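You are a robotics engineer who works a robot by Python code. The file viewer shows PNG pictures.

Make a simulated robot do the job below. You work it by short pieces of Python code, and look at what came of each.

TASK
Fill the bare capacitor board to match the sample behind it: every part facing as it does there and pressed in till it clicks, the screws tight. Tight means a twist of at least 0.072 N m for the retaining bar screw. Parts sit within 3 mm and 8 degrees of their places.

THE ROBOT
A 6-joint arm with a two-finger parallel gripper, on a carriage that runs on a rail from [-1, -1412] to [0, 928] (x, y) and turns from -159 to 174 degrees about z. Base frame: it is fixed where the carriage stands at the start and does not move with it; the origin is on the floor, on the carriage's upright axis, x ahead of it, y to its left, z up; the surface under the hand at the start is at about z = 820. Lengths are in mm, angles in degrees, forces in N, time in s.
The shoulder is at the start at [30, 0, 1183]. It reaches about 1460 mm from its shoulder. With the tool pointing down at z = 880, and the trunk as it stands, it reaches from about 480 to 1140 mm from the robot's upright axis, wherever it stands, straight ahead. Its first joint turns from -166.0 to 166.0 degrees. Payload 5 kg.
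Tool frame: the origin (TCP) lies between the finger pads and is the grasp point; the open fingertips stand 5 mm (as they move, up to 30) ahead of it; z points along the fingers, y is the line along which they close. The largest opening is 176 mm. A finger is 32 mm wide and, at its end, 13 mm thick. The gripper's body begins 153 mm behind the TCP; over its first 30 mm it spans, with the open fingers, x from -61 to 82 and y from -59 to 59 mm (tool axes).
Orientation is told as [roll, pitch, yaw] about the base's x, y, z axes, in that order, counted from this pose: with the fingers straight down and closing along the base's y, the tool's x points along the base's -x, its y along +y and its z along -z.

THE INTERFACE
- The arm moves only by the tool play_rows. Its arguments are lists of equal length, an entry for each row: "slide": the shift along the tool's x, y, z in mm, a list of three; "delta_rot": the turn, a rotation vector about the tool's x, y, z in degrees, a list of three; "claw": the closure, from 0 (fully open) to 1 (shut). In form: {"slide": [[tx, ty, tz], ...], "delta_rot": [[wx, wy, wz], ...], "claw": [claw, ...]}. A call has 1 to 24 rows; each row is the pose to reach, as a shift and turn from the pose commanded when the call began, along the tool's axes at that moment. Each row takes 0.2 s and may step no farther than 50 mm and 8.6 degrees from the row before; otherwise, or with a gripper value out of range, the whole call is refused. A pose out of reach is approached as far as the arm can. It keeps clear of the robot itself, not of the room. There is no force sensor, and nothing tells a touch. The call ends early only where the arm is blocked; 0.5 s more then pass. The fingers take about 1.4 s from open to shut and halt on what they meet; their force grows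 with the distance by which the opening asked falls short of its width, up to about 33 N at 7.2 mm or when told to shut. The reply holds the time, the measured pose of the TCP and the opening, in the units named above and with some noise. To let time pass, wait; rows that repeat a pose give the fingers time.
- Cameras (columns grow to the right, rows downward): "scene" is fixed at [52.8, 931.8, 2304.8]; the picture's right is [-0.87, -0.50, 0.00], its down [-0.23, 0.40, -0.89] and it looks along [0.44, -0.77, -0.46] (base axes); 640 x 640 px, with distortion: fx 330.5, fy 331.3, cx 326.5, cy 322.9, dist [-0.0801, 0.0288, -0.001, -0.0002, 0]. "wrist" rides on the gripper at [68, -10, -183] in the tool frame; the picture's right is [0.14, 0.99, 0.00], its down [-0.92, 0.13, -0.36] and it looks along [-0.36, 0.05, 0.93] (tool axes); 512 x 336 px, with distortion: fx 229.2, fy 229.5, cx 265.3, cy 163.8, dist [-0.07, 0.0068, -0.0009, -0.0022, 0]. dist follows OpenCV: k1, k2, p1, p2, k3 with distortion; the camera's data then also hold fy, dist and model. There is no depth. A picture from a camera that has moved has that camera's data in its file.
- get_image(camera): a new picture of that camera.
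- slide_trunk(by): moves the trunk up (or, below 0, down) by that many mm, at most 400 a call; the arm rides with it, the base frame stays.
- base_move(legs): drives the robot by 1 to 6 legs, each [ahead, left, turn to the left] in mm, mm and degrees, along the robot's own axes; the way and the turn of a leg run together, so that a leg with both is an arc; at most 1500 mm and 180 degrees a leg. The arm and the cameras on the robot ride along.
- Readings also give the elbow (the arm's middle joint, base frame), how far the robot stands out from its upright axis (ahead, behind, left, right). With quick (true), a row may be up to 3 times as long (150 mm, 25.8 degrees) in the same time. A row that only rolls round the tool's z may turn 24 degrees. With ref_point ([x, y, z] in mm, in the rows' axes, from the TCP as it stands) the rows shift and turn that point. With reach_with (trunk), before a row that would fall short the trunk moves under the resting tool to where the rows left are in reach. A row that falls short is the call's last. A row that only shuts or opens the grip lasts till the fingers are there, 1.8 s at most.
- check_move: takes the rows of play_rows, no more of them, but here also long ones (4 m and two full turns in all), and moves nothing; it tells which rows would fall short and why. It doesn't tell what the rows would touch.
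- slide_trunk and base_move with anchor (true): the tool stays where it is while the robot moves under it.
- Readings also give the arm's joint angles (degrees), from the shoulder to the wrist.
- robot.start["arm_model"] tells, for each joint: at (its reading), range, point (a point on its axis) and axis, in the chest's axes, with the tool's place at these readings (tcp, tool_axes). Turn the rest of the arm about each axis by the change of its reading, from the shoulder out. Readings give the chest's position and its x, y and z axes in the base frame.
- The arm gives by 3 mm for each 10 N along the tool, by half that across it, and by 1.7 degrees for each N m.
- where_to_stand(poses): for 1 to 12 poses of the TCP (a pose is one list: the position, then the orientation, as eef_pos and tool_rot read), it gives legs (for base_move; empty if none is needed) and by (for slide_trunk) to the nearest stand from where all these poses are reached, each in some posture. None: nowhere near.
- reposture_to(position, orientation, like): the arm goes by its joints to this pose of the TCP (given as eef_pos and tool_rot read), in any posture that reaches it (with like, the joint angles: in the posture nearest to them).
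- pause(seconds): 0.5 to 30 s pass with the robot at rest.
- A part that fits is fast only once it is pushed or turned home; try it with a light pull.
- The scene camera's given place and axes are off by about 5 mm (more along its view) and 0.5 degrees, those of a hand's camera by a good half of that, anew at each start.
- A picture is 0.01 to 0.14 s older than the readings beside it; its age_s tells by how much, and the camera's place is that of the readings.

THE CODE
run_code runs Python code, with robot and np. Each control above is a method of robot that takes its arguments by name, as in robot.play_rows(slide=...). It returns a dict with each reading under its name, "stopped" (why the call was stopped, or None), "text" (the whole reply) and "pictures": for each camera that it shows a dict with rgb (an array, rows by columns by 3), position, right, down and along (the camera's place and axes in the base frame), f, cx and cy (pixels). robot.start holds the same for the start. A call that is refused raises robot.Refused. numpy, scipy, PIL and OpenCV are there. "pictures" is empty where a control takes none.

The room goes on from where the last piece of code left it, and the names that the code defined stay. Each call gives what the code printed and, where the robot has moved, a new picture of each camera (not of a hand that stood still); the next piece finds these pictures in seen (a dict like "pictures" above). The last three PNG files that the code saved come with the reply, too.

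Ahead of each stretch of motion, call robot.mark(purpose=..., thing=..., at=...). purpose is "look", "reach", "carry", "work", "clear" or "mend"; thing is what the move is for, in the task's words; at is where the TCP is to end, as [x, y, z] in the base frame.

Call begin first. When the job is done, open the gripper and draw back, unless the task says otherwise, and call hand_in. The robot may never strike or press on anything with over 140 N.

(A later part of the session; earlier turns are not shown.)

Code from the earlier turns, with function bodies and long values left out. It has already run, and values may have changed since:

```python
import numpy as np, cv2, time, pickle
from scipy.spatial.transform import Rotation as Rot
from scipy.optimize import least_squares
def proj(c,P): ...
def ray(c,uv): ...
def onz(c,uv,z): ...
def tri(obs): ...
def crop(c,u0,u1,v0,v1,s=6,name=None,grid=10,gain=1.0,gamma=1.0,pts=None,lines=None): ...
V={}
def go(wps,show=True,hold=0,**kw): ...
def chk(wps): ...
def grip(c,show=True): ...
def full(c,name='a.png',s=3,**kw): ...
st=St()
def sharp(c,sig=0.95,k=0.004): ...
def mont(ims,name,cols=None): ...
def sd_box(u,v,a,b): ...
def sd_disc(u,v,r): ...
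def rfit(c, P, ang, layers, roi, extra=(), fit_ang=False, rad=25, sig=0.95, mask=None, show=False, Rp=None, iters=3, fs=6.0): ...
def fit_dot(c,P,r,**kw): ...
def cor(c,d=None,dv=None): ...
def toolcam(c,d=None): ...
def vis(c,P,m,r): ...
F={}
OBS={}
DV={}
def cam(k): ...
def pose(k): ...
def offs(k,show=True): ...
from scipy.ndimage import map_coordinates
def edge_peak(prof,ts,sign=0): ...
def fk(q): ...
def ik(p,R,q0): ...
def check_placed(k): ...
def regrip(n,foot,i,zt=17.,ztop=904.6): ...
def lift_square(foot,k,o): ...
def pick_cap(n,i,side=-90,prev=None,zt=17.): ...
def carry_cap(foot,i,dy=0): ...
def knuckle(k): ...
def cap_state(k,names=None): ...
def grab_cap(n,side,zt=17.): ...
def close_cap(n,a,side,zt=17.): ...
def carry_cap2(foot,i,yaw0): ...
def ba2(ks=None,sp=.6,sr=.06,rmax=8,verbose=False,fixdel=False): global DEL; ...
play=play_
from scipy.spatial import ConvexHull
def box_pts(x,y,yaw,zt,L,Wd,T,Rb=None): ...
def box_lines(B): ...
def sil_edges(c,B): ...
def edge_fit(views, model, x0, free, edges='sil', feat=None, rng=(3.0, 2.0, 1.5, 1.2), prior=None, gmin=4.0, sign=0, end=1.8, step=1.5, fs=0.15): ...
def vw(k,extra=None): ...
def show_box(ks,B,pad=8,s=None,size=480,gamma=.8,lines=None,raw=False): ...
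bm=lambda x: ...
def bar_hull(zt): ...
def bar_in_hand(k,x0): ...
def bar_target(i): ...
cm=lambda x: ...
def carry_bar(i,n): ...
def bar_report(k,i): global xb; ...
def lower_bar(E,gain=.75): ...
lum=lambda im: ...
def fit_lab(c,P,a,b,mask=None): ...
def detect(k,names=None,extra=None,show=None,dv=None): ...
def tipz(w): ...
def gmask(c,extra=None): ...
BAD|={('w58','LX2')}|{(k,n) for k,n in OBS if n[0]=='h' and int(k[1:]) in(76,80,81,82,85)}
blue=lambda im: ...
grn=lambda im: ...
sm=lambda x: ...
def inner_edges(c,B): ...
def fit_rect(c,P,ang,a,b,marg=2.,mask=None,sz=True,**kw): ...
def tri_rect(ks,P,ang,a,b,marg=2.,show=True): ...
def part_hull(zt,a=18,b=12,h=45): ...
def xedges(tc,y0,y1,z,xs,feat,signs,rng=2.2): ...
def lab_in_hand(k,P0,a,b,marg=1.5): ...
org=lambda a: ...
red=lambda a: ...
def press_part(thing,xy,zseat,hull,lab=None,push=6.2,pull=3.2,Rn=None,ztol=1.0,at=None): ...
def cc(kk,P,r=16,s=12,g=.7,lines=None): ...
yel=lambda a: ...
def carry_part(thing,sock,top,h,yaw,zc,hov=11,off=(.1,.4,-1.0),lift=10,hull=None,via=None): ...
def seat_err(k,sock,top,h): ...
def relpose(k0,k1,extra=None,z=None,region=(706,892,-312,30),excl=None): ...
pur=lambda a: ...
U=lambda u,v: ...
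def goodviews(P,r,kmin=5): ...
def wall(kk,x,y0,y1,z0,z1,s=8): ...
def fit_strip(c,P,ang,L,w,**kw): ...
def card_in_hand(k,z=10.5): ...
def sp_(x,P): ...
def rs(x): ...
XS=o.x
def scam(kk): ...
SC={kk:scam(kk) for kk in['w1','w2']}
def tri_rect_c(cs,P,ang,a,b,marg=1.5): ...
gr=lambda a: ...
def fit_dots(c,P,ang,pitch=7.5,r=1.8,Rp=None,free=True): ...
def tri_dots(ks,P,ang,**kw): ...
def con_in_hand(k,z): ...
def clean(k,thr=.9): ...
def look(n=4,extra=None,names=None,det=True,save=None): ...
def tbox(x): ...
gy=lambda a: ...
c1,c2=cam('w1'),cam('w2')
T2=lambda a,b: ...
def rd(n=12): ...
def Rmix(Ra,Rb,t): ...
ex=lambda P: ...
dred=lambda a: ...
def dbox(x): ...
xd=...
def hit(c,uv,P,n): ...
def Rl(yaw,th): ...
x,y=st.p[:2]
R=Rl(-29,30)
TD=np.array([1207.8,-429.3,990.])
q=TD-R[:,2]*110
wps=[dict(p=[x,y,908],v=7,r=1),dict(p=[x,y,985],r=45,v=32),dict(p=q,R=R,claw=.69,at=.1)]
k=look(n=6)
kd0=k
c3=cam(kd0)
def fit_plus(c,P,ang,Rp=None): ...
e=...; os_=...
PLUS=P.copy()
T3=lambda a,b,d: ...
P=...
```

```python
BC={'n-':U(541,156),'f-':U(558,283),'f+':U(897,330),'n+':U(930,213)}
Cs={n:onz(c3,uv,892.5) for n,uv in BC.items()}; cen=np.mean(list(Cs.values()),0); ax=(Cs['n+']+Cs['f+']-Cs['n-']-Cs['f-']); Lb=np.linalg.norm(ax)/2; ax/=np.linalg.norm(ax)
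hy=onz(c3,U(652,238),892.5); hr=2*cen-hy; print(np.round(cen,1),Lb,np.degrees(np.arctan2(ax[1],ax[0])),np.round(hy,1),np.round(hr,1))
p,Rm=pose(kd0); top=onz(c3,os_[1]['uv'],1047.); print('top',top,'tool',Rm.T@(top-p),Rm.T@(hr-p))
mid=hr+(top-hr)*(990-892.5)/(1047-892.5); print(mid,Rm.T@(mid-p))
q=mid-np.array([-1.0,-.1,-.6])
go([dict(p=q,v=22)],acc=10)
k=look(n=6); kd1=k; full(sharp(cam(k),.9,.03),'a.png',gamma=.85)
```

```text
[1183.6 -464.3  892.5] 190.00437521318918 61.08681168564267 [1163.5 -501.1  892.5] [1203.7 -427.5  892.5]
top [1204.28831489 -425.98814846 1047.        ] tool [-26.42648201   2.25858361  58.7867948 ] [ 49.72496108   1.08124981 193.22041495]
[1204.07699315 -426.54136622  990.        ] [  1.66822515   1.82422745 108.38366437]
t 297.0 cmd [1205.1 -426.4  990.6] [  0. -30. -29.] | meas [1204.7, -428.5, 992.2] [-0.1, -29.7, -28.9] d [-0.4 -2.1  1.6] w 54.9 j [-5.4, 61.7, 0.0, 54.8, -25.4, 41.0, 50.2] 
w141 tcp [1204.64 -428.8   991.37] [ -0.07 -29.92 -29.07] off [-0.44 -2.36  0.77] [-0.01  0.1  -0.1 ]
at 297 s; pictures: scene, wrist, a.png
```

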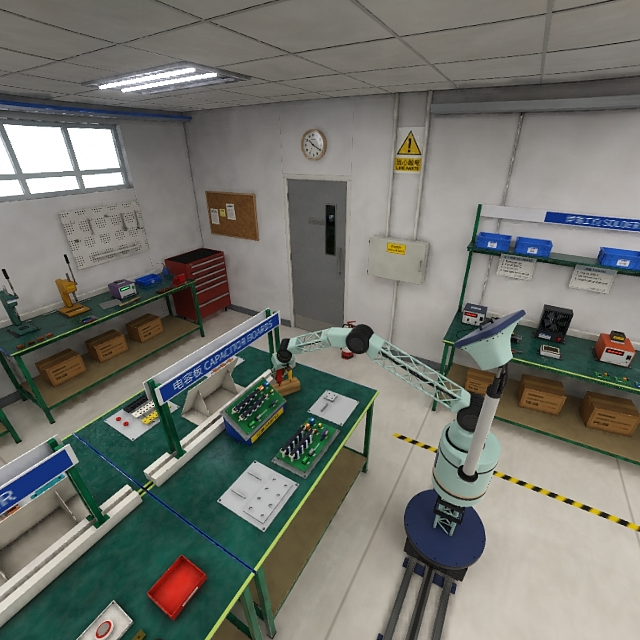

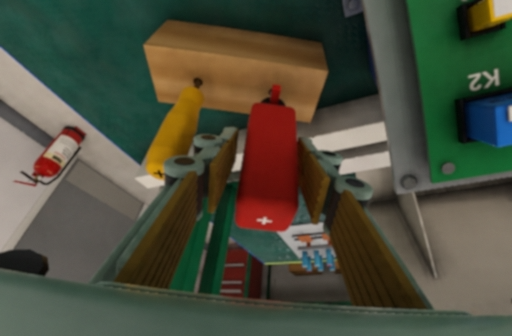

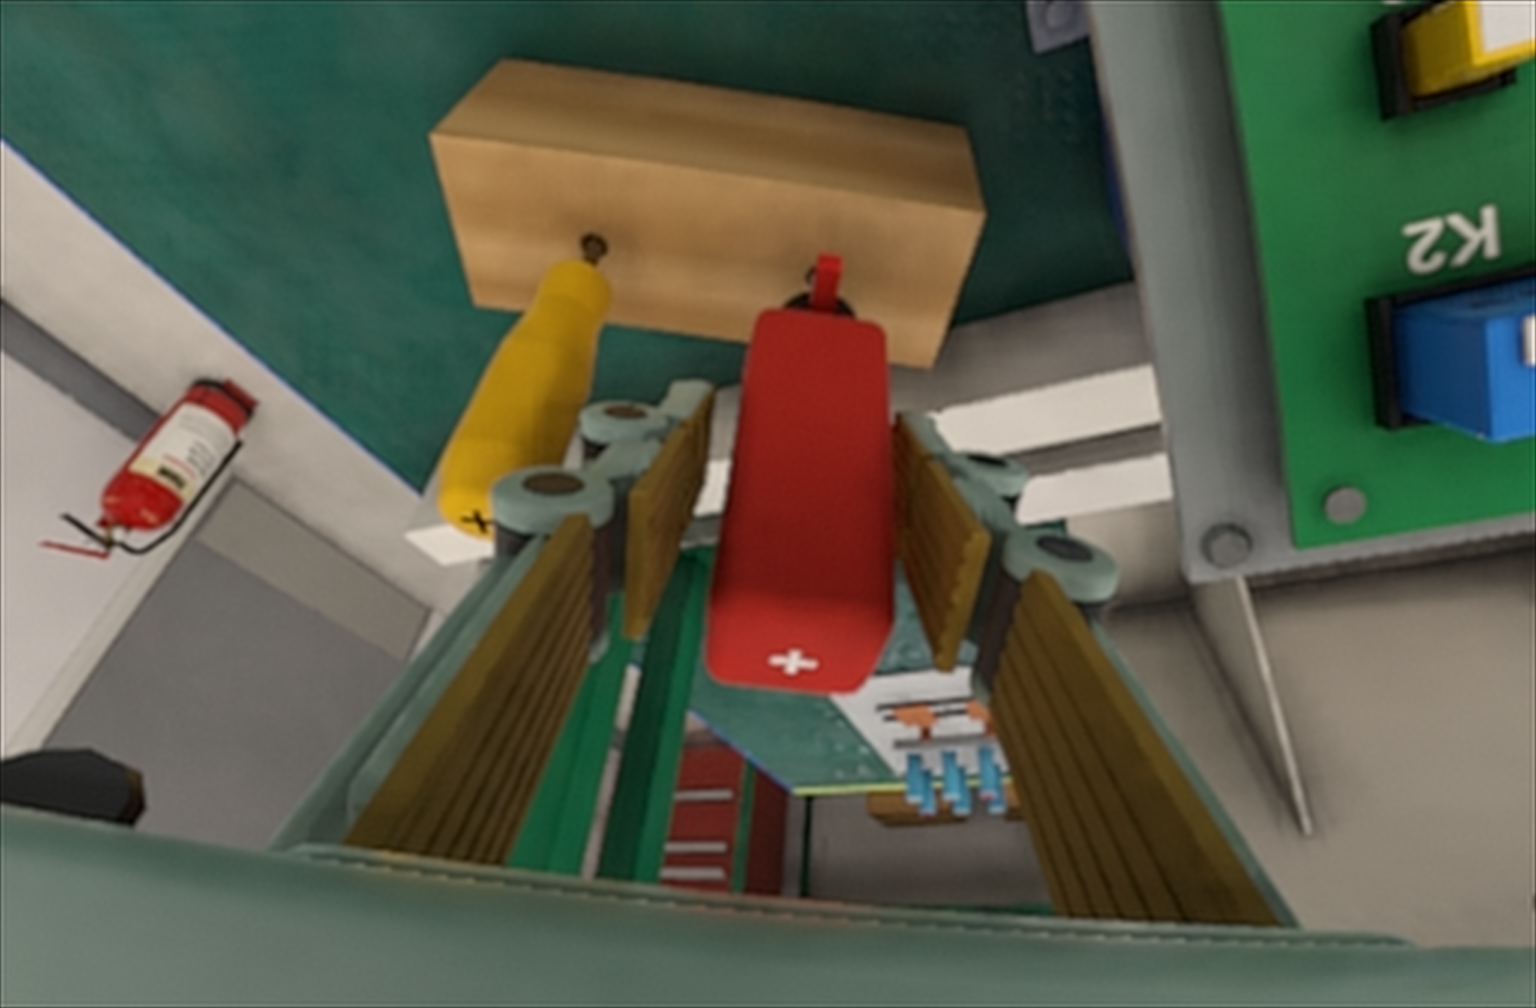

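```python
c4=cam(kd1)
BC2={'n-':U(429,134),'f-':U(473,304),'f+':U(932,366),'n+':U(988,213)}
for n in BC: 
    P,r=tri([(c3,BC[n]),(c4,BC2[n])]); print(n,np.round(P,1),np.abs(r).max(),np.round(onz(c4,BC2[n],892.5)-Cs[n],1))
P=PLUS.copy()
for it in range(3):
    os_=[fit_plus(c,P,61) for c in(c3,c4)]; P,e=tri([(c,o['uv']) for c,o in zip((c3,c4),os_)])
print('plus',np.round(P,2),[round(o['ang'],1) for o in os_],[o['e'] for o in os_],e); PLUS=P.copy()
print('flag',tri([(c3,U(820,245)),(c4,U(830,256))]))
p,Rm=pose(kd1); print('plus in tool',np.round(Rm.T@(PLUS-p),2))
Cs2={n:onz(c4,uv,892.5) for n,uv in BC2.items()}; cen=np.mean(list(Cs2.values()),0); hy=onz(c4,U(594,246),892.5); hr=2*cen-hy; print('holes',np.round(hy,1),np.round(hr,1),np.round(Rm.T@(hr-p),2))
xd3,r=edge_fit([(c3,None),(c4,None)],dbox,np.array([1204,-427,61,942.5,0,0,42,40,104]),[0,1,2,3,4,6,8],edges='sil',feat=dred,sign=-1,gmin=8,rng=(4,3,2,1.5),end=6); print(np.round(xd3,2),r)
mont([crop(sharp(c4,.9,.02),250,300,75,120,s=16,grid=5,gamma=.7,pts=[hr])]+show_box([kd1],dbox(xd3),size=720,pad=10),'a.png',2)
```

```text
n- [1108.1 -531.4  890.7] 1.38 [ 2.4 -1.8  0. ]
f- [1169.  -565.6  892.6] 0.19 [ 0.5 -0.2  0. ]
f+ [1258.3 -398.1  896.3] 0.24 [ 0.8 -0.6  0. ]
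n+ [1196.5 -364.   898.3] 1.43 [ 3.1 -0.6  0. ]
plus [1200.26 -424.24 1050.63] [np.float64(60.3), np.float64(61.5)] [array([10.98677221]), array([10.64619398])] [array([-0.14, -0.  ]), array([0.23, 0.  ])]
flag (array([1160.94395074, -404.44674552,  959.26303977]), [array([-0.34,  0.23]), array([ 0.54, -0.37])])
plus in tool [-24.32   1.8  -54.38]
holes [1165.2 -502.3  892.5] [1205.5 -427.9  892.5] [49.09  1.32 85.82]
[ 1.19924e+03 -4.25550e+02  5.99100e+01  9.52170e+02 -6.60000e-01
  0.00000e+00  3.77200e+01  4.00000e+01  9.69000e+01] [(141, 0.44, -0.41), (226, 0.26, 0.05)]
at 297 s; pictures: a.png
```

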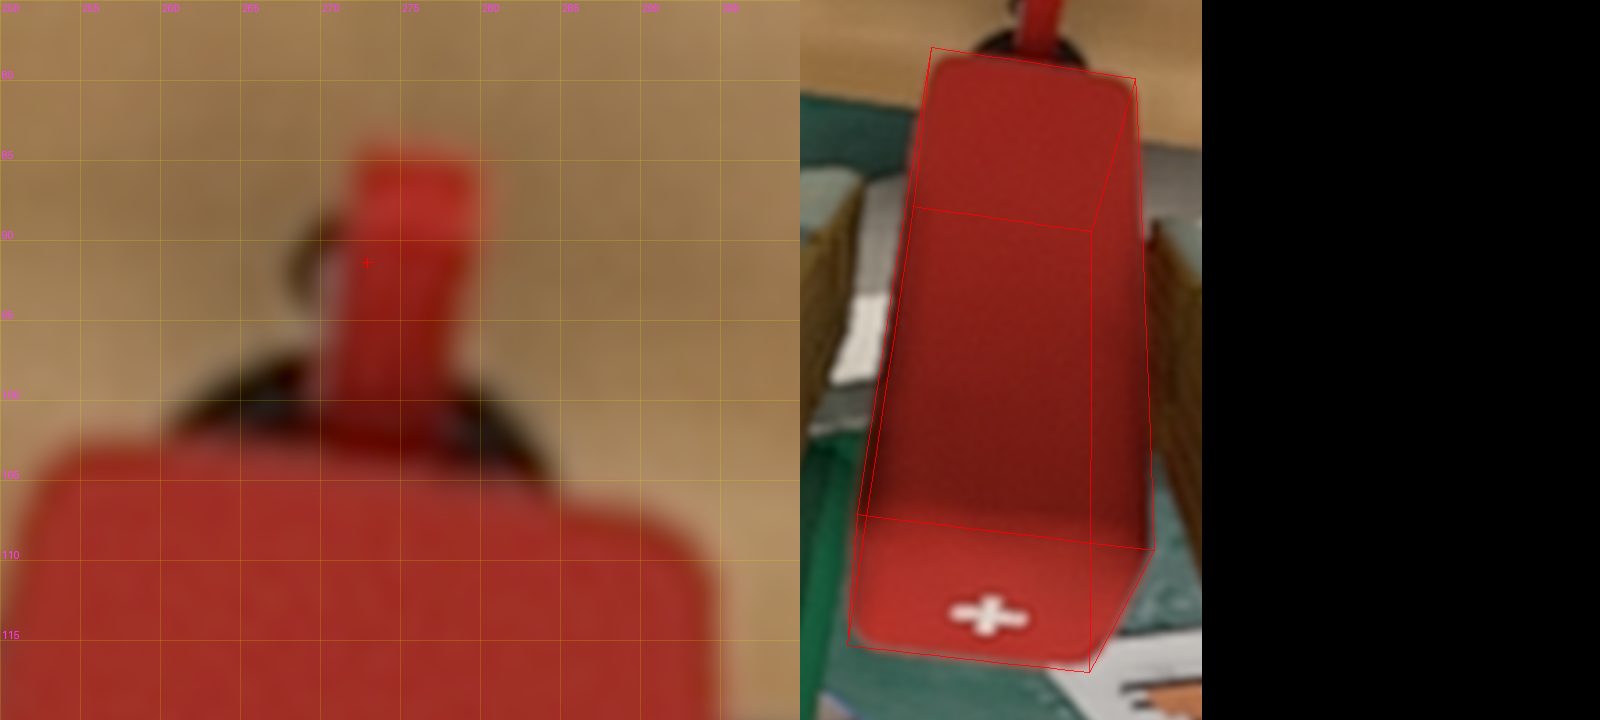

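```python
p=st.p+st.R@np.array([0,1.2,0])
play([(p,st.R,st.claw),(p,st.R,1.0)])
k=look(n=6); kd2=k; full(sharp(cam(k),.9,.03),'a.png',gamma=.85)
mont([crop(sharp(V[kk],.9,.02),225,315,70,240,s=6,grid=0,gamma=.7) for kk in(kd1,kd2)],'b.png',2)
```

```text
t 298.2 cmd [1205.7 -425.4  990.6] [  0. -30. -29.] | meas [1205.3, -427.1, 992.5] [-0.1, -29.8, -28.9] d [-0.4 -1.7  1.9] w 41.7 j [-5.4, 61.9, 0.0, 54.6, -25.5, 41.1, 50.4] 
w142 tcp [1204.92 -426.79  990.6 ] [ -0.19 -29.9  -28.88] off [-0.74 -1.4  -0.  ] [-0.1   0.17  0.02]
at 298 s; pictures: scene, wrist, a.png, b.png
```

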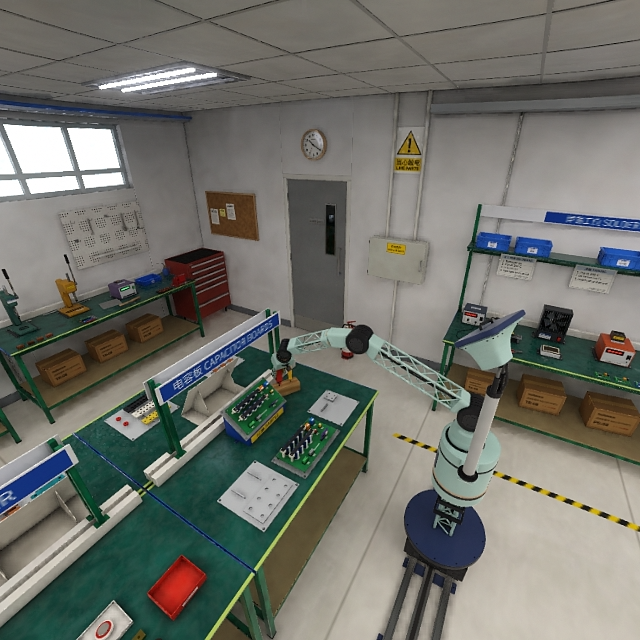

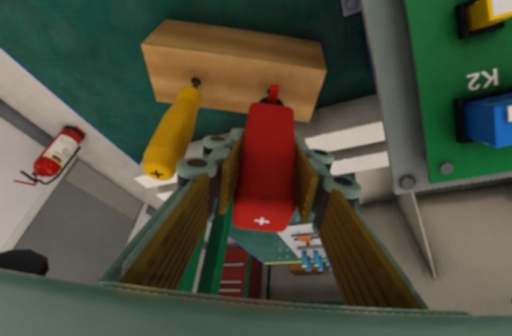

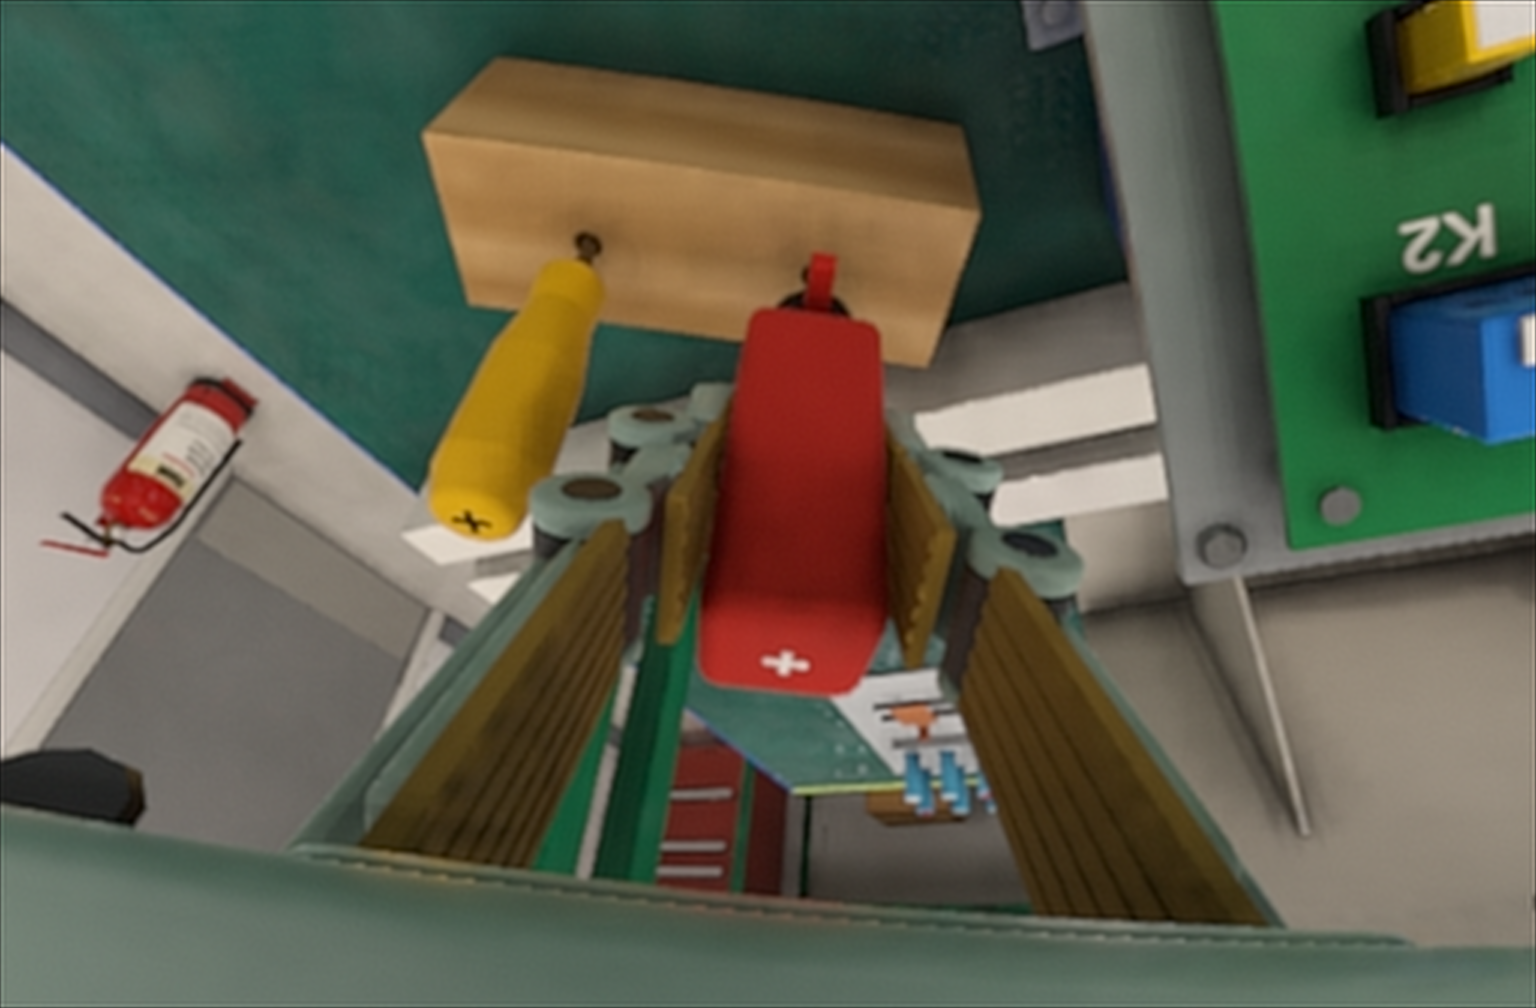

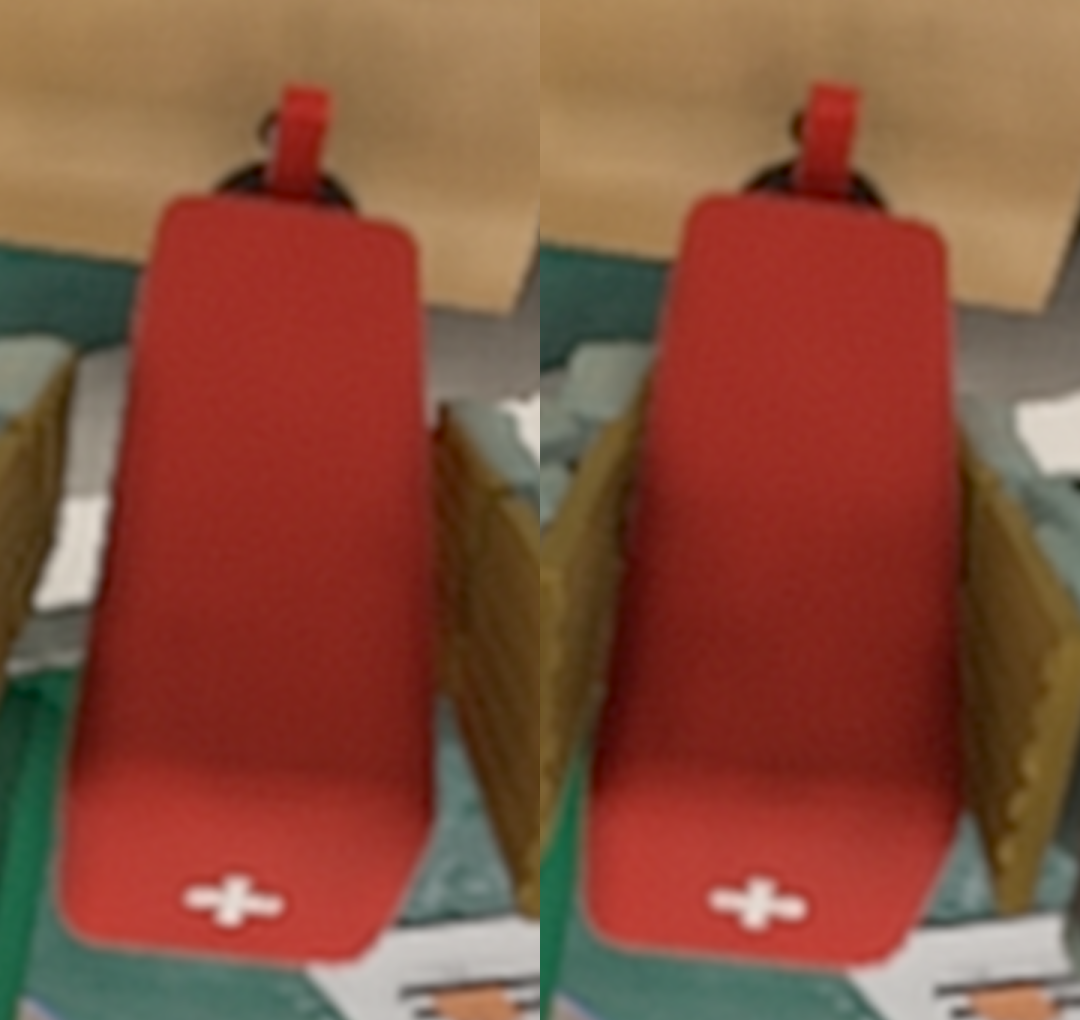

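```python
print({n:(F[n]['r'],np.round(F[n]['P'],1)) for n in F if n in('s00','s01','s10','s11')})
ims=[]
for kk,n in[('w116','s01'),('w116','s00'),('w116','s10'),('w124','s01'),('w124','s11'),('w124','s10'),('w93','s10'),('w94','s01'),('w131','s01'),('w132','s01')]:
    ims.append(cc(kk,F[n]['P'],8,20,.8))
mont(ims,'a.png',5)
ims=[]
for kk,P in[('w2',[798.5,-186.5,911]),('w2',[854.5,-186.5,911]),('w2',[798.7,5.4,911]),('w1',[798.5,-186.5,911])]:
    c=SC[kk]; u,v=proj(c,P); ims.append(crop(sharp(c,.9,.02),u-12,u+12,v-12,v+12,s=18,grid=0,gamma=.7))
mont(ims,'b.png',4)
```

```text
{'s00': (3.5, array([ 864.8, -578.4,  843.5])), 's01': (3.5, array([ 864.3, -543.3,  843.5])), 's10': (3.5, array([ 904.7, -578.3,  843.5])), 's11': (3.5, array([ 904.6, -543. ,  843.5]))}
at 298 s; pictures: a.png, b.png
```

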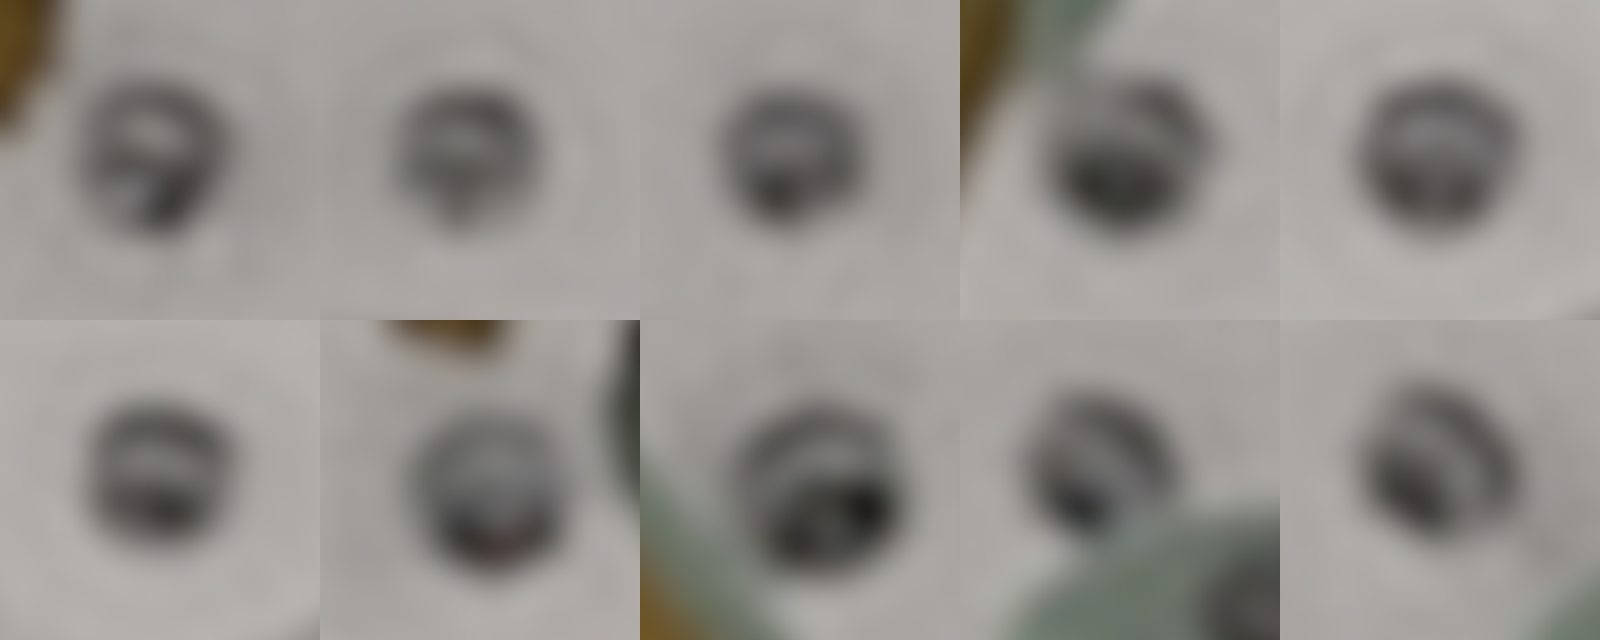

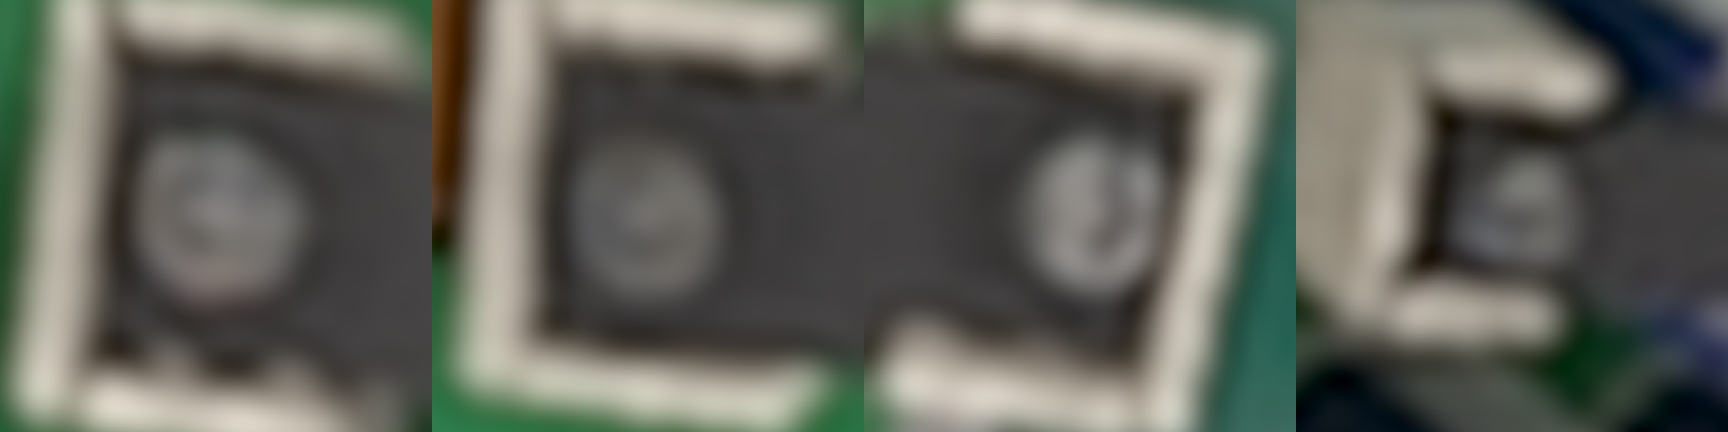

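```python
def head_pts(P,r,h):
    A=np.arange(24)*np.pi/12; C=np.c_[np.cos(A),np.sin(A),0*A]
    return np.r_[P+r*C,P+r*C+[0,0,h*.55],P+.62*r*C+[0,0,h]]
def blob_edge(c,P,rpx,m=None,sign=1,n=24):
    uv0=proj(c,P); g=np.asarray(c['rgb'],float).mean(2); out=[]
    for a in np.arange(n)*2*np.pi/n:
        d=np.array([np.cos(a),np.sin(a)]); ts=np.arange(rpx*.45,rpx+3.2,.1); uv=uv0+ts[:,None]*d
        if m is not None and not m[np.clip(np.round(uv[:,1]).astype(int),0,335),np.clip(np.round(uv[:,0]).astype(int),0,511)].all(): continue
        pr=map_coordinates(g,[uv[:,1],uv[:,0]],order=3)*sign; bg=pr[-8:].mean(); lo=pr[ts>rpx*.5].min()
        if bg-lo<12: continue
        i=np.where(pr<bg-.5*(bg-lo))[0][-1]; out.append((d,uv0+d*ts[i],bg-lo))
    return out
def fit_head(views,P,r=4.3,h=3.,free=(0,1,2),sign=1):
    x=np.r_[P,r,h]
    for it in range(3):
        D=[(c,blob_edge(c,x[:3]+[0,0,x[4]/2],x[3]*c['f']/((x[:3]-c['position'])@c['along']),m,sign)) for c,m in views]
        def res(z):
            y=x.copy(); y[list(free)]=z; r_=[]
            for c,E in D:
                if not E: continue
                uv=proj(c,head_pts(y[:3],y[3],y[4])); d=np.array([e[0] for e in E]); q=np.array([e[1] for e in E])
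                hull=uv[ConvexHull(uv).vertices]; eq=ConvexHull(hull).equations; r_.append((q@eq[:,:2].T+eq[:,2]).max(1))
            return np.concatenate(r_)
        o=least_squares(res,x[list(free)],loss='soft_l1',f_scale=.2); x[list(free)]=o.x
    return x,round(float(np.median(np.abs(o.fun))),2),len(o.fun)
hv=['w1','w93','w94','w105','w116','w117','w124','w125','w130','w131','w132']
xh,r=edge_fit([vw(kk) for kk in hv],bm,[884.6,-560.7,0,842,70,65,14],[0,1,2,3,4,5],edges='top',feat=lum,sign=-1,gmin=5); print('holder',np.round(xh,2),r)
SCR={}
for n in('s00','s01','s10','s11'):
    vs=[vw(kk) for kk in hv if vis(cam(kk),F[n]['P'],gmask(cam(kk)),3)>.6]
    x_,e,N=fit_head(vs,F[n]['P']-[0,0,1.5],free=(0,1,2,3)); print(n,len(vs),np.round(x_,2),e,N); SCR[n]=x_
mont(show_box(['w116','w124','w131'],bm(xh),size=580,pad=6,lines=box_lines(bm(xh))+[head_pts(SCR[n][:3],*SCR[n][3:])[i*24:i*24+24] for n in SCR for i in(0,2)]),'a.png',3)
```

```text
holder [ 8.8466e+02 -5.6038e+02  1.5000e-01  8.4171e+02  7.1090e+01  6.5700e+01
  1.4000e+01] [(100, 0.07, 0.01), (22, 0.71, -0.67), (2, 0.19, -0.19), (13, 0.19, 0.19), (52, 0.11, -0.02), (47, 0.07, -0.04), (39, 0.11, 0.05), (35, 0.06, -0.01)]
s00 2 [ 864.13 -577.58  843.65    4.3     3.  ] 0.13 48
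s01 1 [ 843.13 -516.02  950.1     2.97    3.  ] 0.03 24
s10 3 [ 904.35 -578.16  842.76    4.47    3.  ] 0.1 61
s11 3 [ 904.96 -543.39  841.65    4.64    3.  ] 0.12 72
at 298 s; pictures: a.png
```

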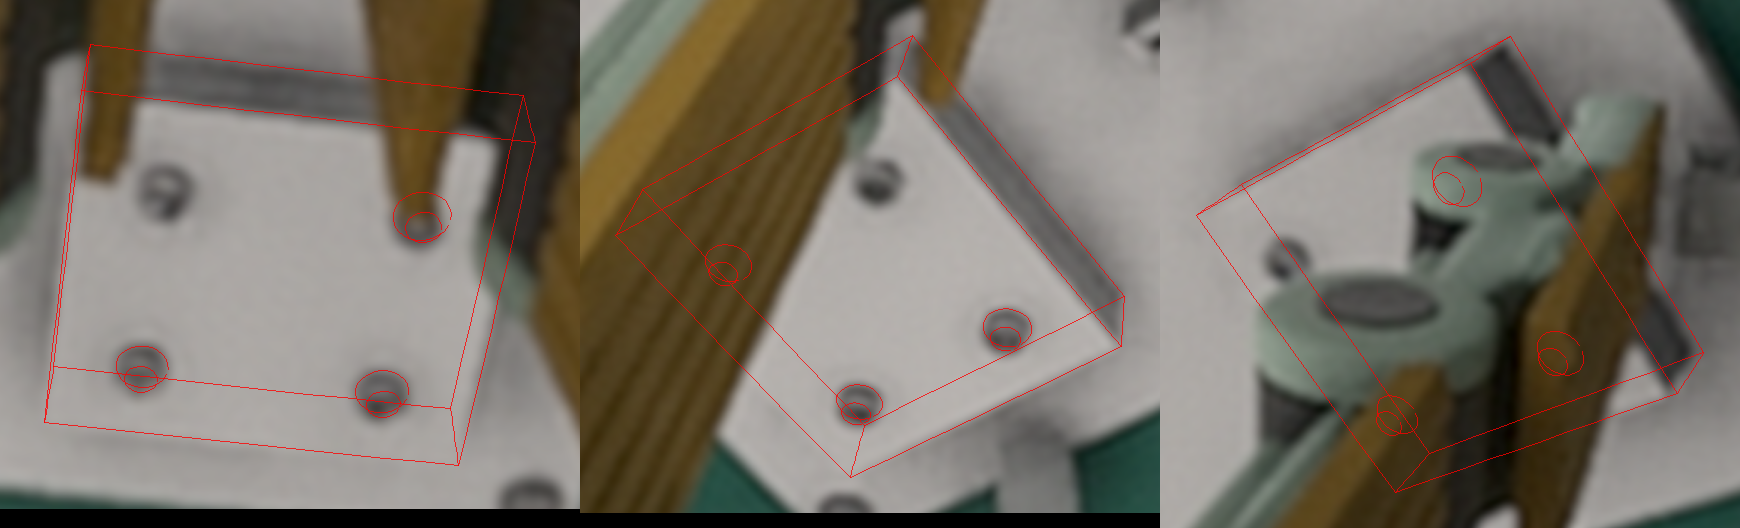

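```python
SCRW={'s01':np.array([864.66,-542.9]),'s00':np.array([864.66,-577.9]),'s11':np.array([904.66,-542.9]),'s10':np.array([904.66,-577.9])}
for n in SCRW: F[n]['gone']=True
PARK=dict(cmd=st.p.copy(),R=st.R.copy(),k=kd2)
RW=Rl(-90,30); p0=st.p.copy()
robot.mark(purpose='carry',thing='red screwdriver',at=[864.7,-542.9,1000])
wps=[dict(p=p0+[0,0,20],v=12,r=1),dict(p=p0+[0,0,100],v=24,r=14),dict(p=p0+[-62,30,104],R=Rmix(st.R,RW,.12),r=25,v=40),dict(p=[864.7,-542.9,1075],R=RW,r=22),dict(p=[864.7,-542.9,1038],v=22)]
chk(wps); go(wps,acc=12)
k=look(n=8); kt0=k; full(sharp(cam(k),.9,.03),'a.png',gamma=.85)
mont([crop(sharp(V[k],.9,.02),235,315,20,115,s=11,grid=10,gamma=.7)],'b.png',1)
```

```text
17 rows: every row is in reach
t 302.3 cmd [ 864.7 -542.9 1038. ] [ -0. -30. -90.] | meas [862.2, -543.9, 1035.4] [0.0, -30.0, -90.1] d [-2.5 -1.  -2.6] w 41.7 j [-4.6, 42.8, 0.0, 92.7, -38.1, 53.9, 120.2] 
w143 n 2 dv [ 0.37 -0.6   0.47 -0.04 -0.02  0.01] sd [0.42 0.46 0.53] rms 0.28 []
w143 tcp [ 862.93 -544.68 1035.34] [-6.000e-02 -3.011e+01 -9.017e+01] off [-1.77 -1.78 -2.66] [-0.11  0.05 -0.2 ]
at 302 s; pictures: scene, wrist, a.png, b.png
```

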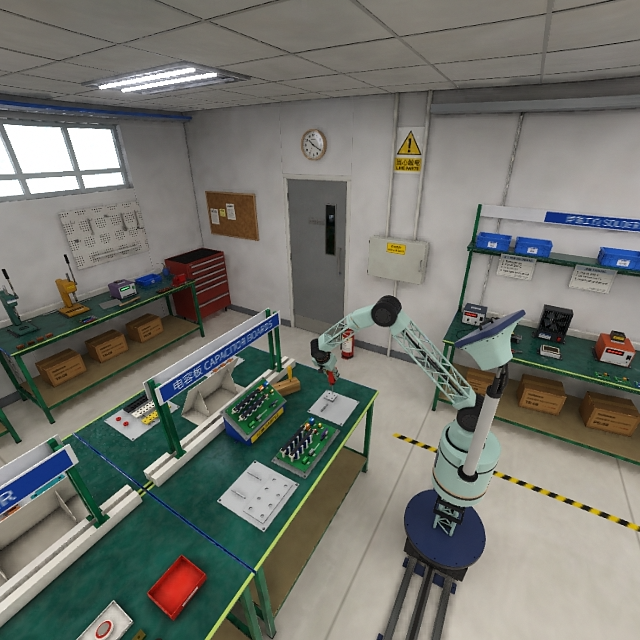

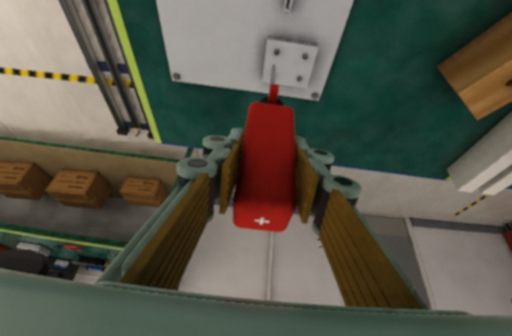

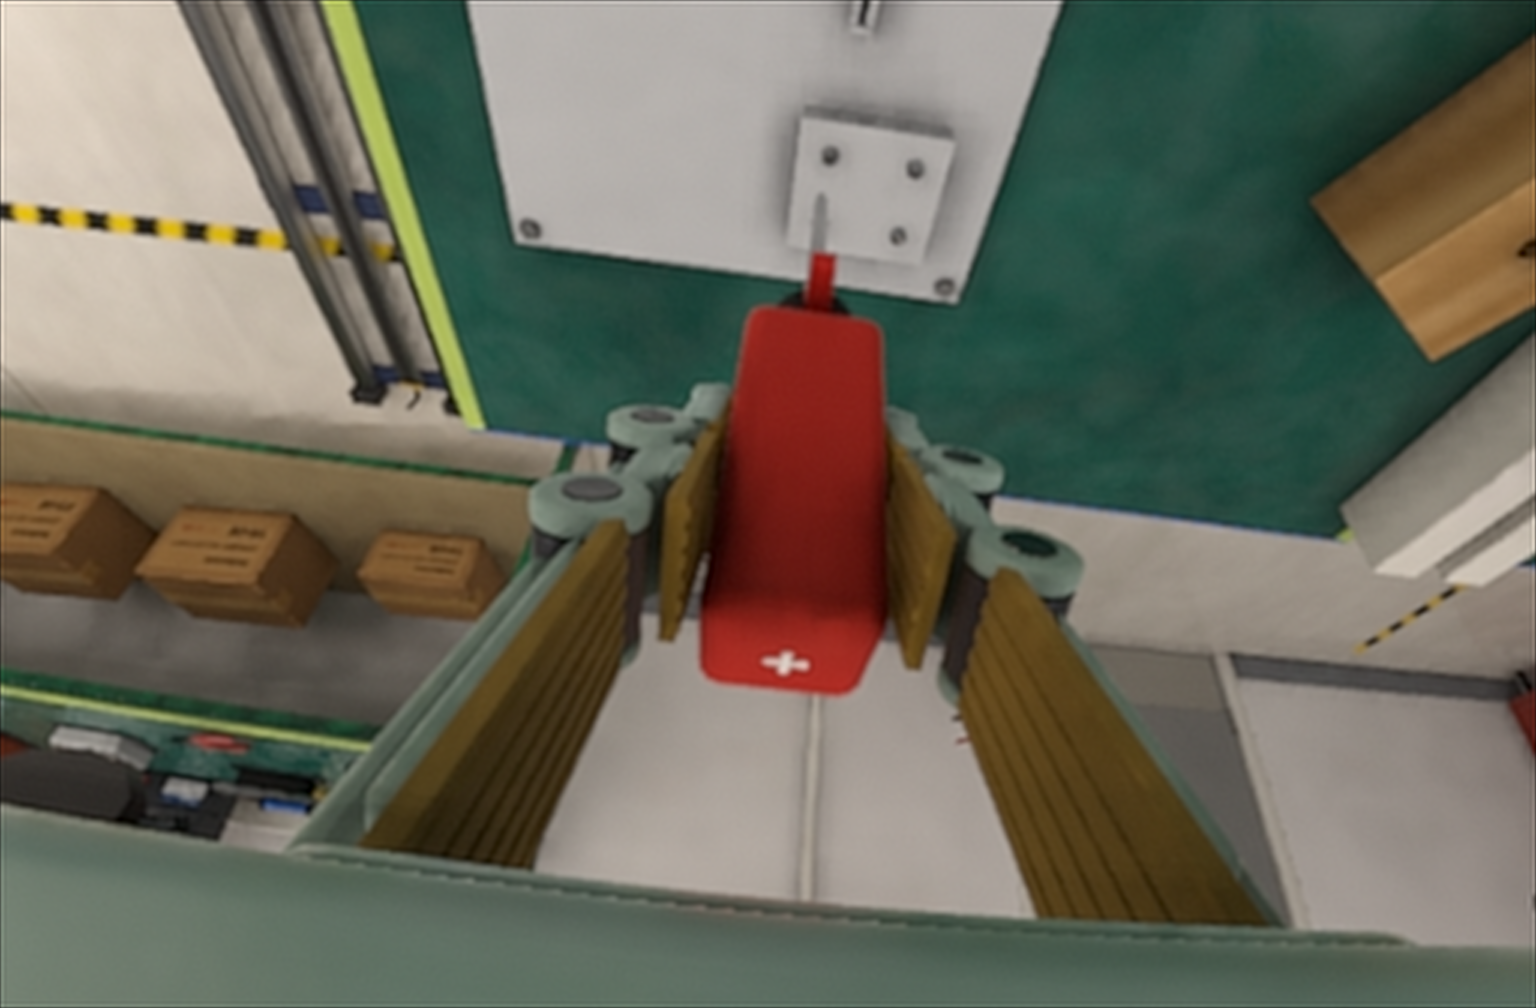

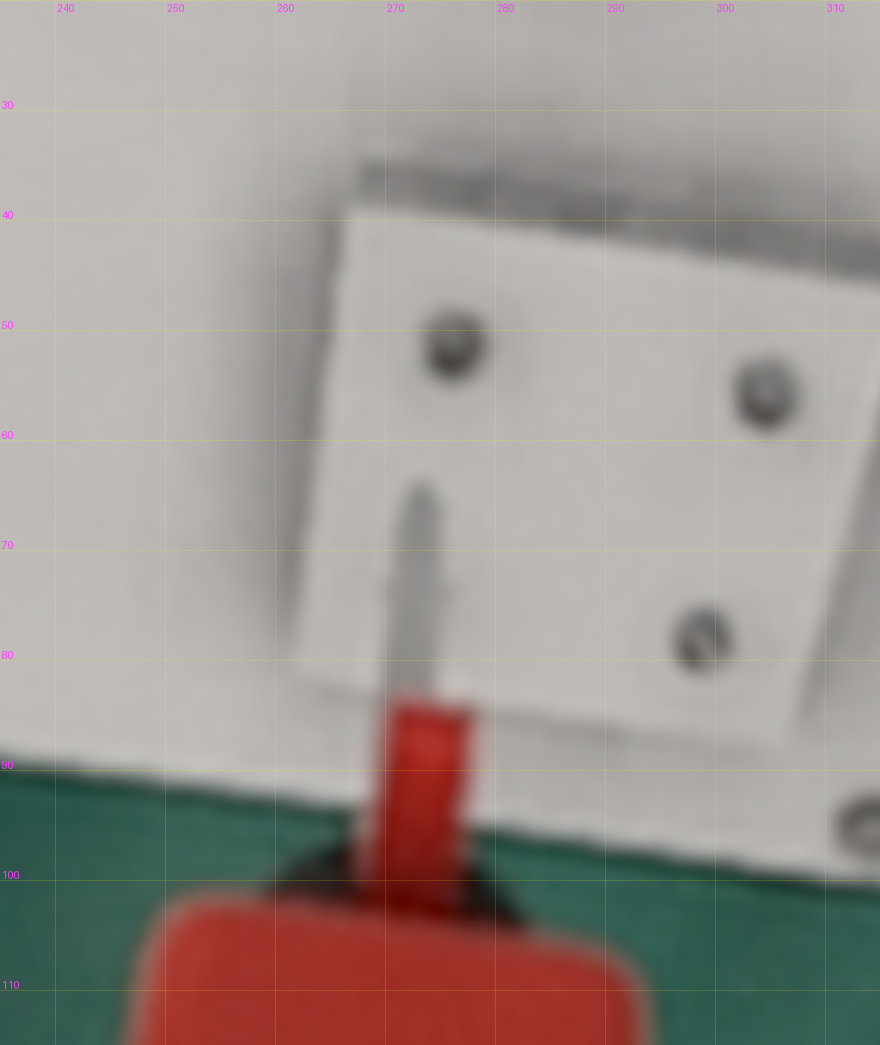

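```python
kv=['w1','w2',kd0,kd1,kd2]
# sample landmarks (board coordinates) and block corners
LM={'sd00':[714.35,-302.5,854.1],'sd10':[884.3,-302.6,854.1],'sd01':[714.5,-142.4,854.1],'sd02':[714.8,17.4,854.1],'sd11':[884.6,-142.6,854.1]}
RS=Rot.from_euler('y',XS[3],degrees=True).as_matrix()
O=[]
for kk in kv:
    c=cam(kk); m=gmask(c)
    for n,P in LM.items():
        Pw=sp_(XS,P)
        if vis(c,Pw,m,6)>.99:
            o=fit_dot(c,Pw,4,Rp=RS)
            if o and o['rms']<6: O.append((kk,n,o['uv'],.15))
    for n,P,a,b in[('sF1',[798.5,-227.4,876.7],10.4,8.3),('sF2',[798.5,-277.2,876.8],10.4,8.3),('sK1',[848.8,-227.4,887.9],18.3,7.3),('sK2',[848.8,-277.4,887.9],18.3,7.3)]:
        Pw=sp_(XS,P); LM[n]=P
        if vis(c,Pw,m,9)>.99:
            o=fit_rect(c,Pw,90,a,b,1.5,Rp=RS)
            if o: O.append((kk,n,o['uv'],.2))
    for n in('sF1','sF2','sK1','sK2'): LM.pop(n)
PT={n:sp_(XS,P) for n,P in dict(LM,sF1=[798.5,-227.4,876.7],sF2=[798.5,-277.2,876.8],sK1=[848.8,-227.4,887.9],sK2=[848.8,-277.4,887.9]).items()}
# block: refine a box per view, use its corners as observations
wood=lambda a:a[...,0]-a[...,2]*.5-a[...,1]*.5
xbk=np.array([1184.4,-465.2,61.2,892.5,190,72,72.3])
xbk,r=edge_fit([vw(kk) for kk in kv],bm,xbk,range(7),edges='sil',feat=wood,sign=-1,gmin=3,rng=(4,3,2)); print(np.round(xbk,2),r)
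for kk,P in[('w2',None),(kd0,None),(kd1,None)]:
    O.append((kk,'plus',fit_plus(cam(kk),onz(cam(kk),{'w2':(22.3,152),kd0:U(796,488),kd1:U(793,661)}[kk],1048.),61)['uv'],.15))
PT['plus']=np.array([1203,-425.5,1048.])
for kk in kv:
    o=fit_dot(cam(kk),onz(cam(kk),{'w1':(221.2,212),'w2':(40.2,65),kd0:U(652,238),kd1:U(594,246),kd2:U(588,245)}[kk],892.5),4.6); O.append((kk,'hy',o['uv'],.4))
PT['hy']=np.array([1165.2,-502.8,892.3])
print([(a,b) for a,b,_,_ in O])
def block_samples(c,x):
    B=bm(x); im=wood(np.asarray(c['rgb'],float)); m=gmask(c); cen=proj(c,B.mean(0)); S_=[]
    for a,b in sil_edges(c,B):
        Lp=np.linalg.norm(proj(c,B[a])-proj(c,B[b]))
        for t in np.linspace(.1,.9,max(3,int(Lp/4))):
            P=B[a]+(B[b]-B[a])*t; uv=proj(c,P); d=proj(c,P+(B[b]-B[a])*1e-3)-uv; n=np.array([d[1],-d[0]]); n/=np.linalg.norm(n)
            if n@(uv-cen)<0: n=-n
            if not(5<uv[0]<506 and 5<uv[1]<330) or not m[int(uv[1]),int(uv[0])]: continue
            ts=np.arange(-4.5,4.5,.15); Q=uv+ts[:,None]*n; e,g=edge_peak(map_coordinates(im,[Q[:,1],Q[:,0]],order=3),ts,-1)
            if 4<g<25: S_.append((a,b,t,n,uv+e*n))
    return S_
BS={kk:block_samples(cam(kk),xbk) for kk in kv}
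names=list(PT); VC={kk:{a:b for a,b in V[kk].items() if a!='rgb'} for kk in kv}
def unpack(x): return {kk:x[6*i:6*i+6] for i,kk in enumerate(kv)},{n:x[30+3*i:33+3*i] for i,n in enumerate(names)},x[-8:]
def res(x):
    dv,P,xb_=unpack(x); cs={kk:cor(VC[kk],dv=dv[kk]) for kk in kv}; r=[((proj(cs[kk],P[n])-uv)/s) for kk,n,uv,s in O]; B=bm(xb_[:7])
    for kk in kv:
        S_=BS[kk]; Pp=np.array([B[a]+(B[b]-B[a])*t for a,b,t,n,q in S_]); r.append((np.sum((proj(cs[kk],Pp)-[s[4] for s in S_])*[s[3] for s in S_],1)+xb_[7])/.45)
    e=np.concatenate(r); r=[np.sign(e)*np.sqrt(4*np.log1p(e*e/4))]
    for kk in kv: r.append((dv[kk]-(DV[kk] if kk in('w1','w2') else 0))/(np.r_[.5,.5,.5,.04,.04,.04] if kk in('w1','w2') else np.r_[.9,.9,.9,.08,.08,.08]))
    for n in names: r.append((P[n]-PT[n])/(1.0 if n[0]=='s' else 20))
    for n in names:
        if n[0]=='s': r.append(((P[n]-PT[n])-np.mean([P[m_]-PT[m_] for m_ in names if m_[0]=='s'],0))/.4)
    r.append([(P['hy'][2]-xb_[3])/.3,xb_[7]/.3]); return np.concatenate(r)
x0=np.r_[np.concatenate([DV.get(kk,np.zeros(6)) for kk in kv]),np.concatenate([PT[n] for n in names]),xbk,0]
o=least_squares(res,x0,max_nfev=30); dv,P,xb_=unpack(o.x); sd=np.sqrt(np.diag(np.linalg.inv(o.jac.T@o.jac)))
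for kk in kv: print(kk,np.round(dv[kk],2))
print('block',np.round(xb_,2),'hy',np.round(P['hy'],2),'plus',np.round(P['plus'],2),np.round(unpack(sd)[1]['plus'],2))
for kk in kv[2:]: DV[kk]=dv[kk]
XBK=xb_[:7].copy(); HR=np.r_[2*xb_[:2]-P['hy'][:2],xb_[3]]; PLUS=P['plus'].copy(); print('red hole',np.round(HR,2),'lean',np.round(np.degrees((PLUS-HR)[:2]/(PLUS-HR)[2]),2))
for kk in(kd1,kd2):
    p,Rm=pose(kk); print(kk,np.round(p,2),'hole',np.round(Rm.T@(HR-p),2),'plus',np.round(Rm.T@(PLUS-p),2),'down',np.round(Rm.T@[0,0,-1],4))
```

```text
[1184.85 -465.09   60.74  893.21  190.16   70.32   69.83] [(153, 0.31, -0.08), (170, 0.31, 0.09), (202, 0.54, -0.24), (276, 0.29, 0.16), (277, 0.45, -0.13)]
[('w1', 'sd00'), ('w1', 'sF1'), ('w1', 'sF2'), ('w1', 'sK1'), ('w1', 'sK2'), ('w2', 'sd00'), ('w2', 'sd01'), ('w2', 'sd02'), ('w2', 'sd11'), ('w2', 'sF1'), ('w2', 'sF2'), ('w2', 'sK1'), ('w140', 'sd10'), ('w140', 'sF1'), ('w140', 'sF2'), ('w140', 'sK1'), ('w140', 'sK2'), ('w141', 'sd10'), ('w142', 'sd10'), ('w2', 'plus'), ('w140', 'plus'), ('w141', 'plus'), ('w1', 'hy'), ('w2', 'hy'), ('w140', 'hy'), ('w141', 'hy'), ('w142', 'hy')]
w1 [ 0.03 -0.35 -0.37 -0.01  0.   -0.02]
w2 [-0.44  0.25 -0.15  0.03  0.03 -0.03]
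w140 [ 1.19 -1.    1.22 -0.02 -0.07 -0.02]
w141 [ 0.07 -0.33  0.27 -0.02  0.02  0.06]
w142 [ 1.34 -0.84  0.22 -0.01 -0.03  0.  ]
block [1185.89 -466.07   60.95  892.99  190.8    69.97   72.05    0.  ] hy [1164.79 -502.46  892.96] plus [1205.39 -426.99 1048.33] [0.49 0.43 0.38]
red hole [1206.99 -429.69  892.99] lean [-0.59  1.  ]
w141 [1204.71 -429.13  991.64] hole [47.22  0.77 86.64] plus [-27.88   2.11 -49.36] down [0.4986 0.0016 0.8668]
w142 [1206.26 -427.63  990.81] hole [47.38 -1.17 85.6 ] plus [-2.777e+01 -3.000e-02 -5.038e+01] down [0.4989 0.0029 0.8667]
at 302 s; pictures: none, as the robot has not moved
```

```python
tc=toolcam(V[kt0]); p,Rm=pose(kd2); a0=Rm.T@(PLUS-p); a1=Rm.T@(HR-p); dA=(a1-a0)/np.linalg.norm(a1-a0)
def axis_hit(uv,a0,dA):
    v=ray(tc,np.array(uv,float)); s,t=np.linalg.lstsq(np.c_[v,-dA],a0-tc['position'],rcond=None)[0]; return tc['position']+s*v,a0+t*dA
print(axis_hit((273.2,63.5),a0,dA),dA)
# lateral line of the shaft
g=np.asarray(V[kt0]['rgb'],float).mean(2)
for v in(65,66,67,68,70,77,79,81): 
    us=np.arange(265,281); w=np.clip(np.median(g[v,[265,266,279,280]])-g[v,us],0,None); u=(w*us).sum()/w.sum(); print(v,round(u,2),round(w.sum(),1),np.round(axis_hit((u,v),a0,dA)[0],2))
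print(np.round(g[58:70,273],0))
def holder_pose(k,sp=1.2,sr=.07):
    c=cam(k); B=bm(np.r_[884.66,-560.4,0,841.7,70.6,65.4,14]); im=np.asarray(c['rgb'],float).mean(2); S_=[]
    m=gmask(c); cv2.rectangle(m.view(np.uint8),(264,int(TIPV)-3),(282,110),0,-1)
    obs=[(F[n]['P'],OBS[(kk,n)]['uv'],.4) for (kk,n) in OBS if kk==k and (kk,n) not in BAD and n[0]=='t']
    for n,xy in SCRW.items():
        P=np.r_[xy,843.2]; u,v=np.round(proj(c,P)).astype(int)
        if n in TAKEN or not m[v-4:v+5,u-4:u+5].all(): continue
        x_,e,N=fit_head([(c,None)],np.r_[xy,841.9],r=4.45,free=(0,1)); obs.append((np.r_[xy,841.9],proj(c,x_[:3]),.2))
    c0={a:b for a,b in V[k].items() if a!='rgb'}
    o=least_squares(lambda x:np.r_[np.concatenate([(proj(cor(c0,dv=x),P)-uv)/s for P,uv,s in obs]),x/np.r_[sp,sp,sp,sr,sr,sr]],np.zeros(6),loss='soft_l1'); DV[k]=o.x
    print('  holder fit n',len(obs),'dv',np.round(o.x,2),'res',np.round(np.abs(o.fun[:-6]).max(),1)); offs(k)
TIPV=63.5; TAKEN=set(); holder_pose(kt0)
xh_,r=edge_fit([vw(kt0)],bm,[884.66,-560.4,0,841.7,71.1,65.7,14],[0,1],edges='top',feat=lum,sign=-1,gmin=5); print('holder in this view',np.round(xh_,2),r)
```

```text
(array([ 81.10852539,  -1.02933123, 146.53071028]), array([ 81.0625319 ,  -1.6776467 , 146.55069694])) [ 0.48369131 -0.0073331   0.87520794]
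65 272.9 142.9 [ 79.04  -1.26 142.82]
66 272.99 194.7 [ 77.73  -1.03 140.43]
67 273.0 212.5 [ 76.43  -0.9  138.06]
68 272.92 218.4 [ 75.13  -0.89 135.7 ]
70 272.92 219.5 [ 72.6   -0.67 131.1 ]
77 273.05 241.4 [ 64.24   0.21 115.83]
79 272.69 249.2 [ 6.1910e+01 -2.0000e-02  1.1166e+02]
81 272.03 249.1 [ 59.58  -0.62 107.56]
[154. 157. 158. 159. 158. 151. 137. 122. 114. 111. 111. 111.]
  holder fit n 5 dv [ 0.65 -0.44  0.75 -0.01 -0.    0.01] res 1.1
w143 tcp [ 863.22 -544.51 1035.62] [-7.000e-02 -3.008e+01 -9.016e+01] off [-1.48 -1.61 -2.38] [-0.08  0.06 -0.2 ]
holder in this view [ 884.39 -560.04    0.    841.7    71.1    65.7    14.  ] [(95, 0.09, 0.04)]
at 302 s; pictures: none, as the robot has not moved
```

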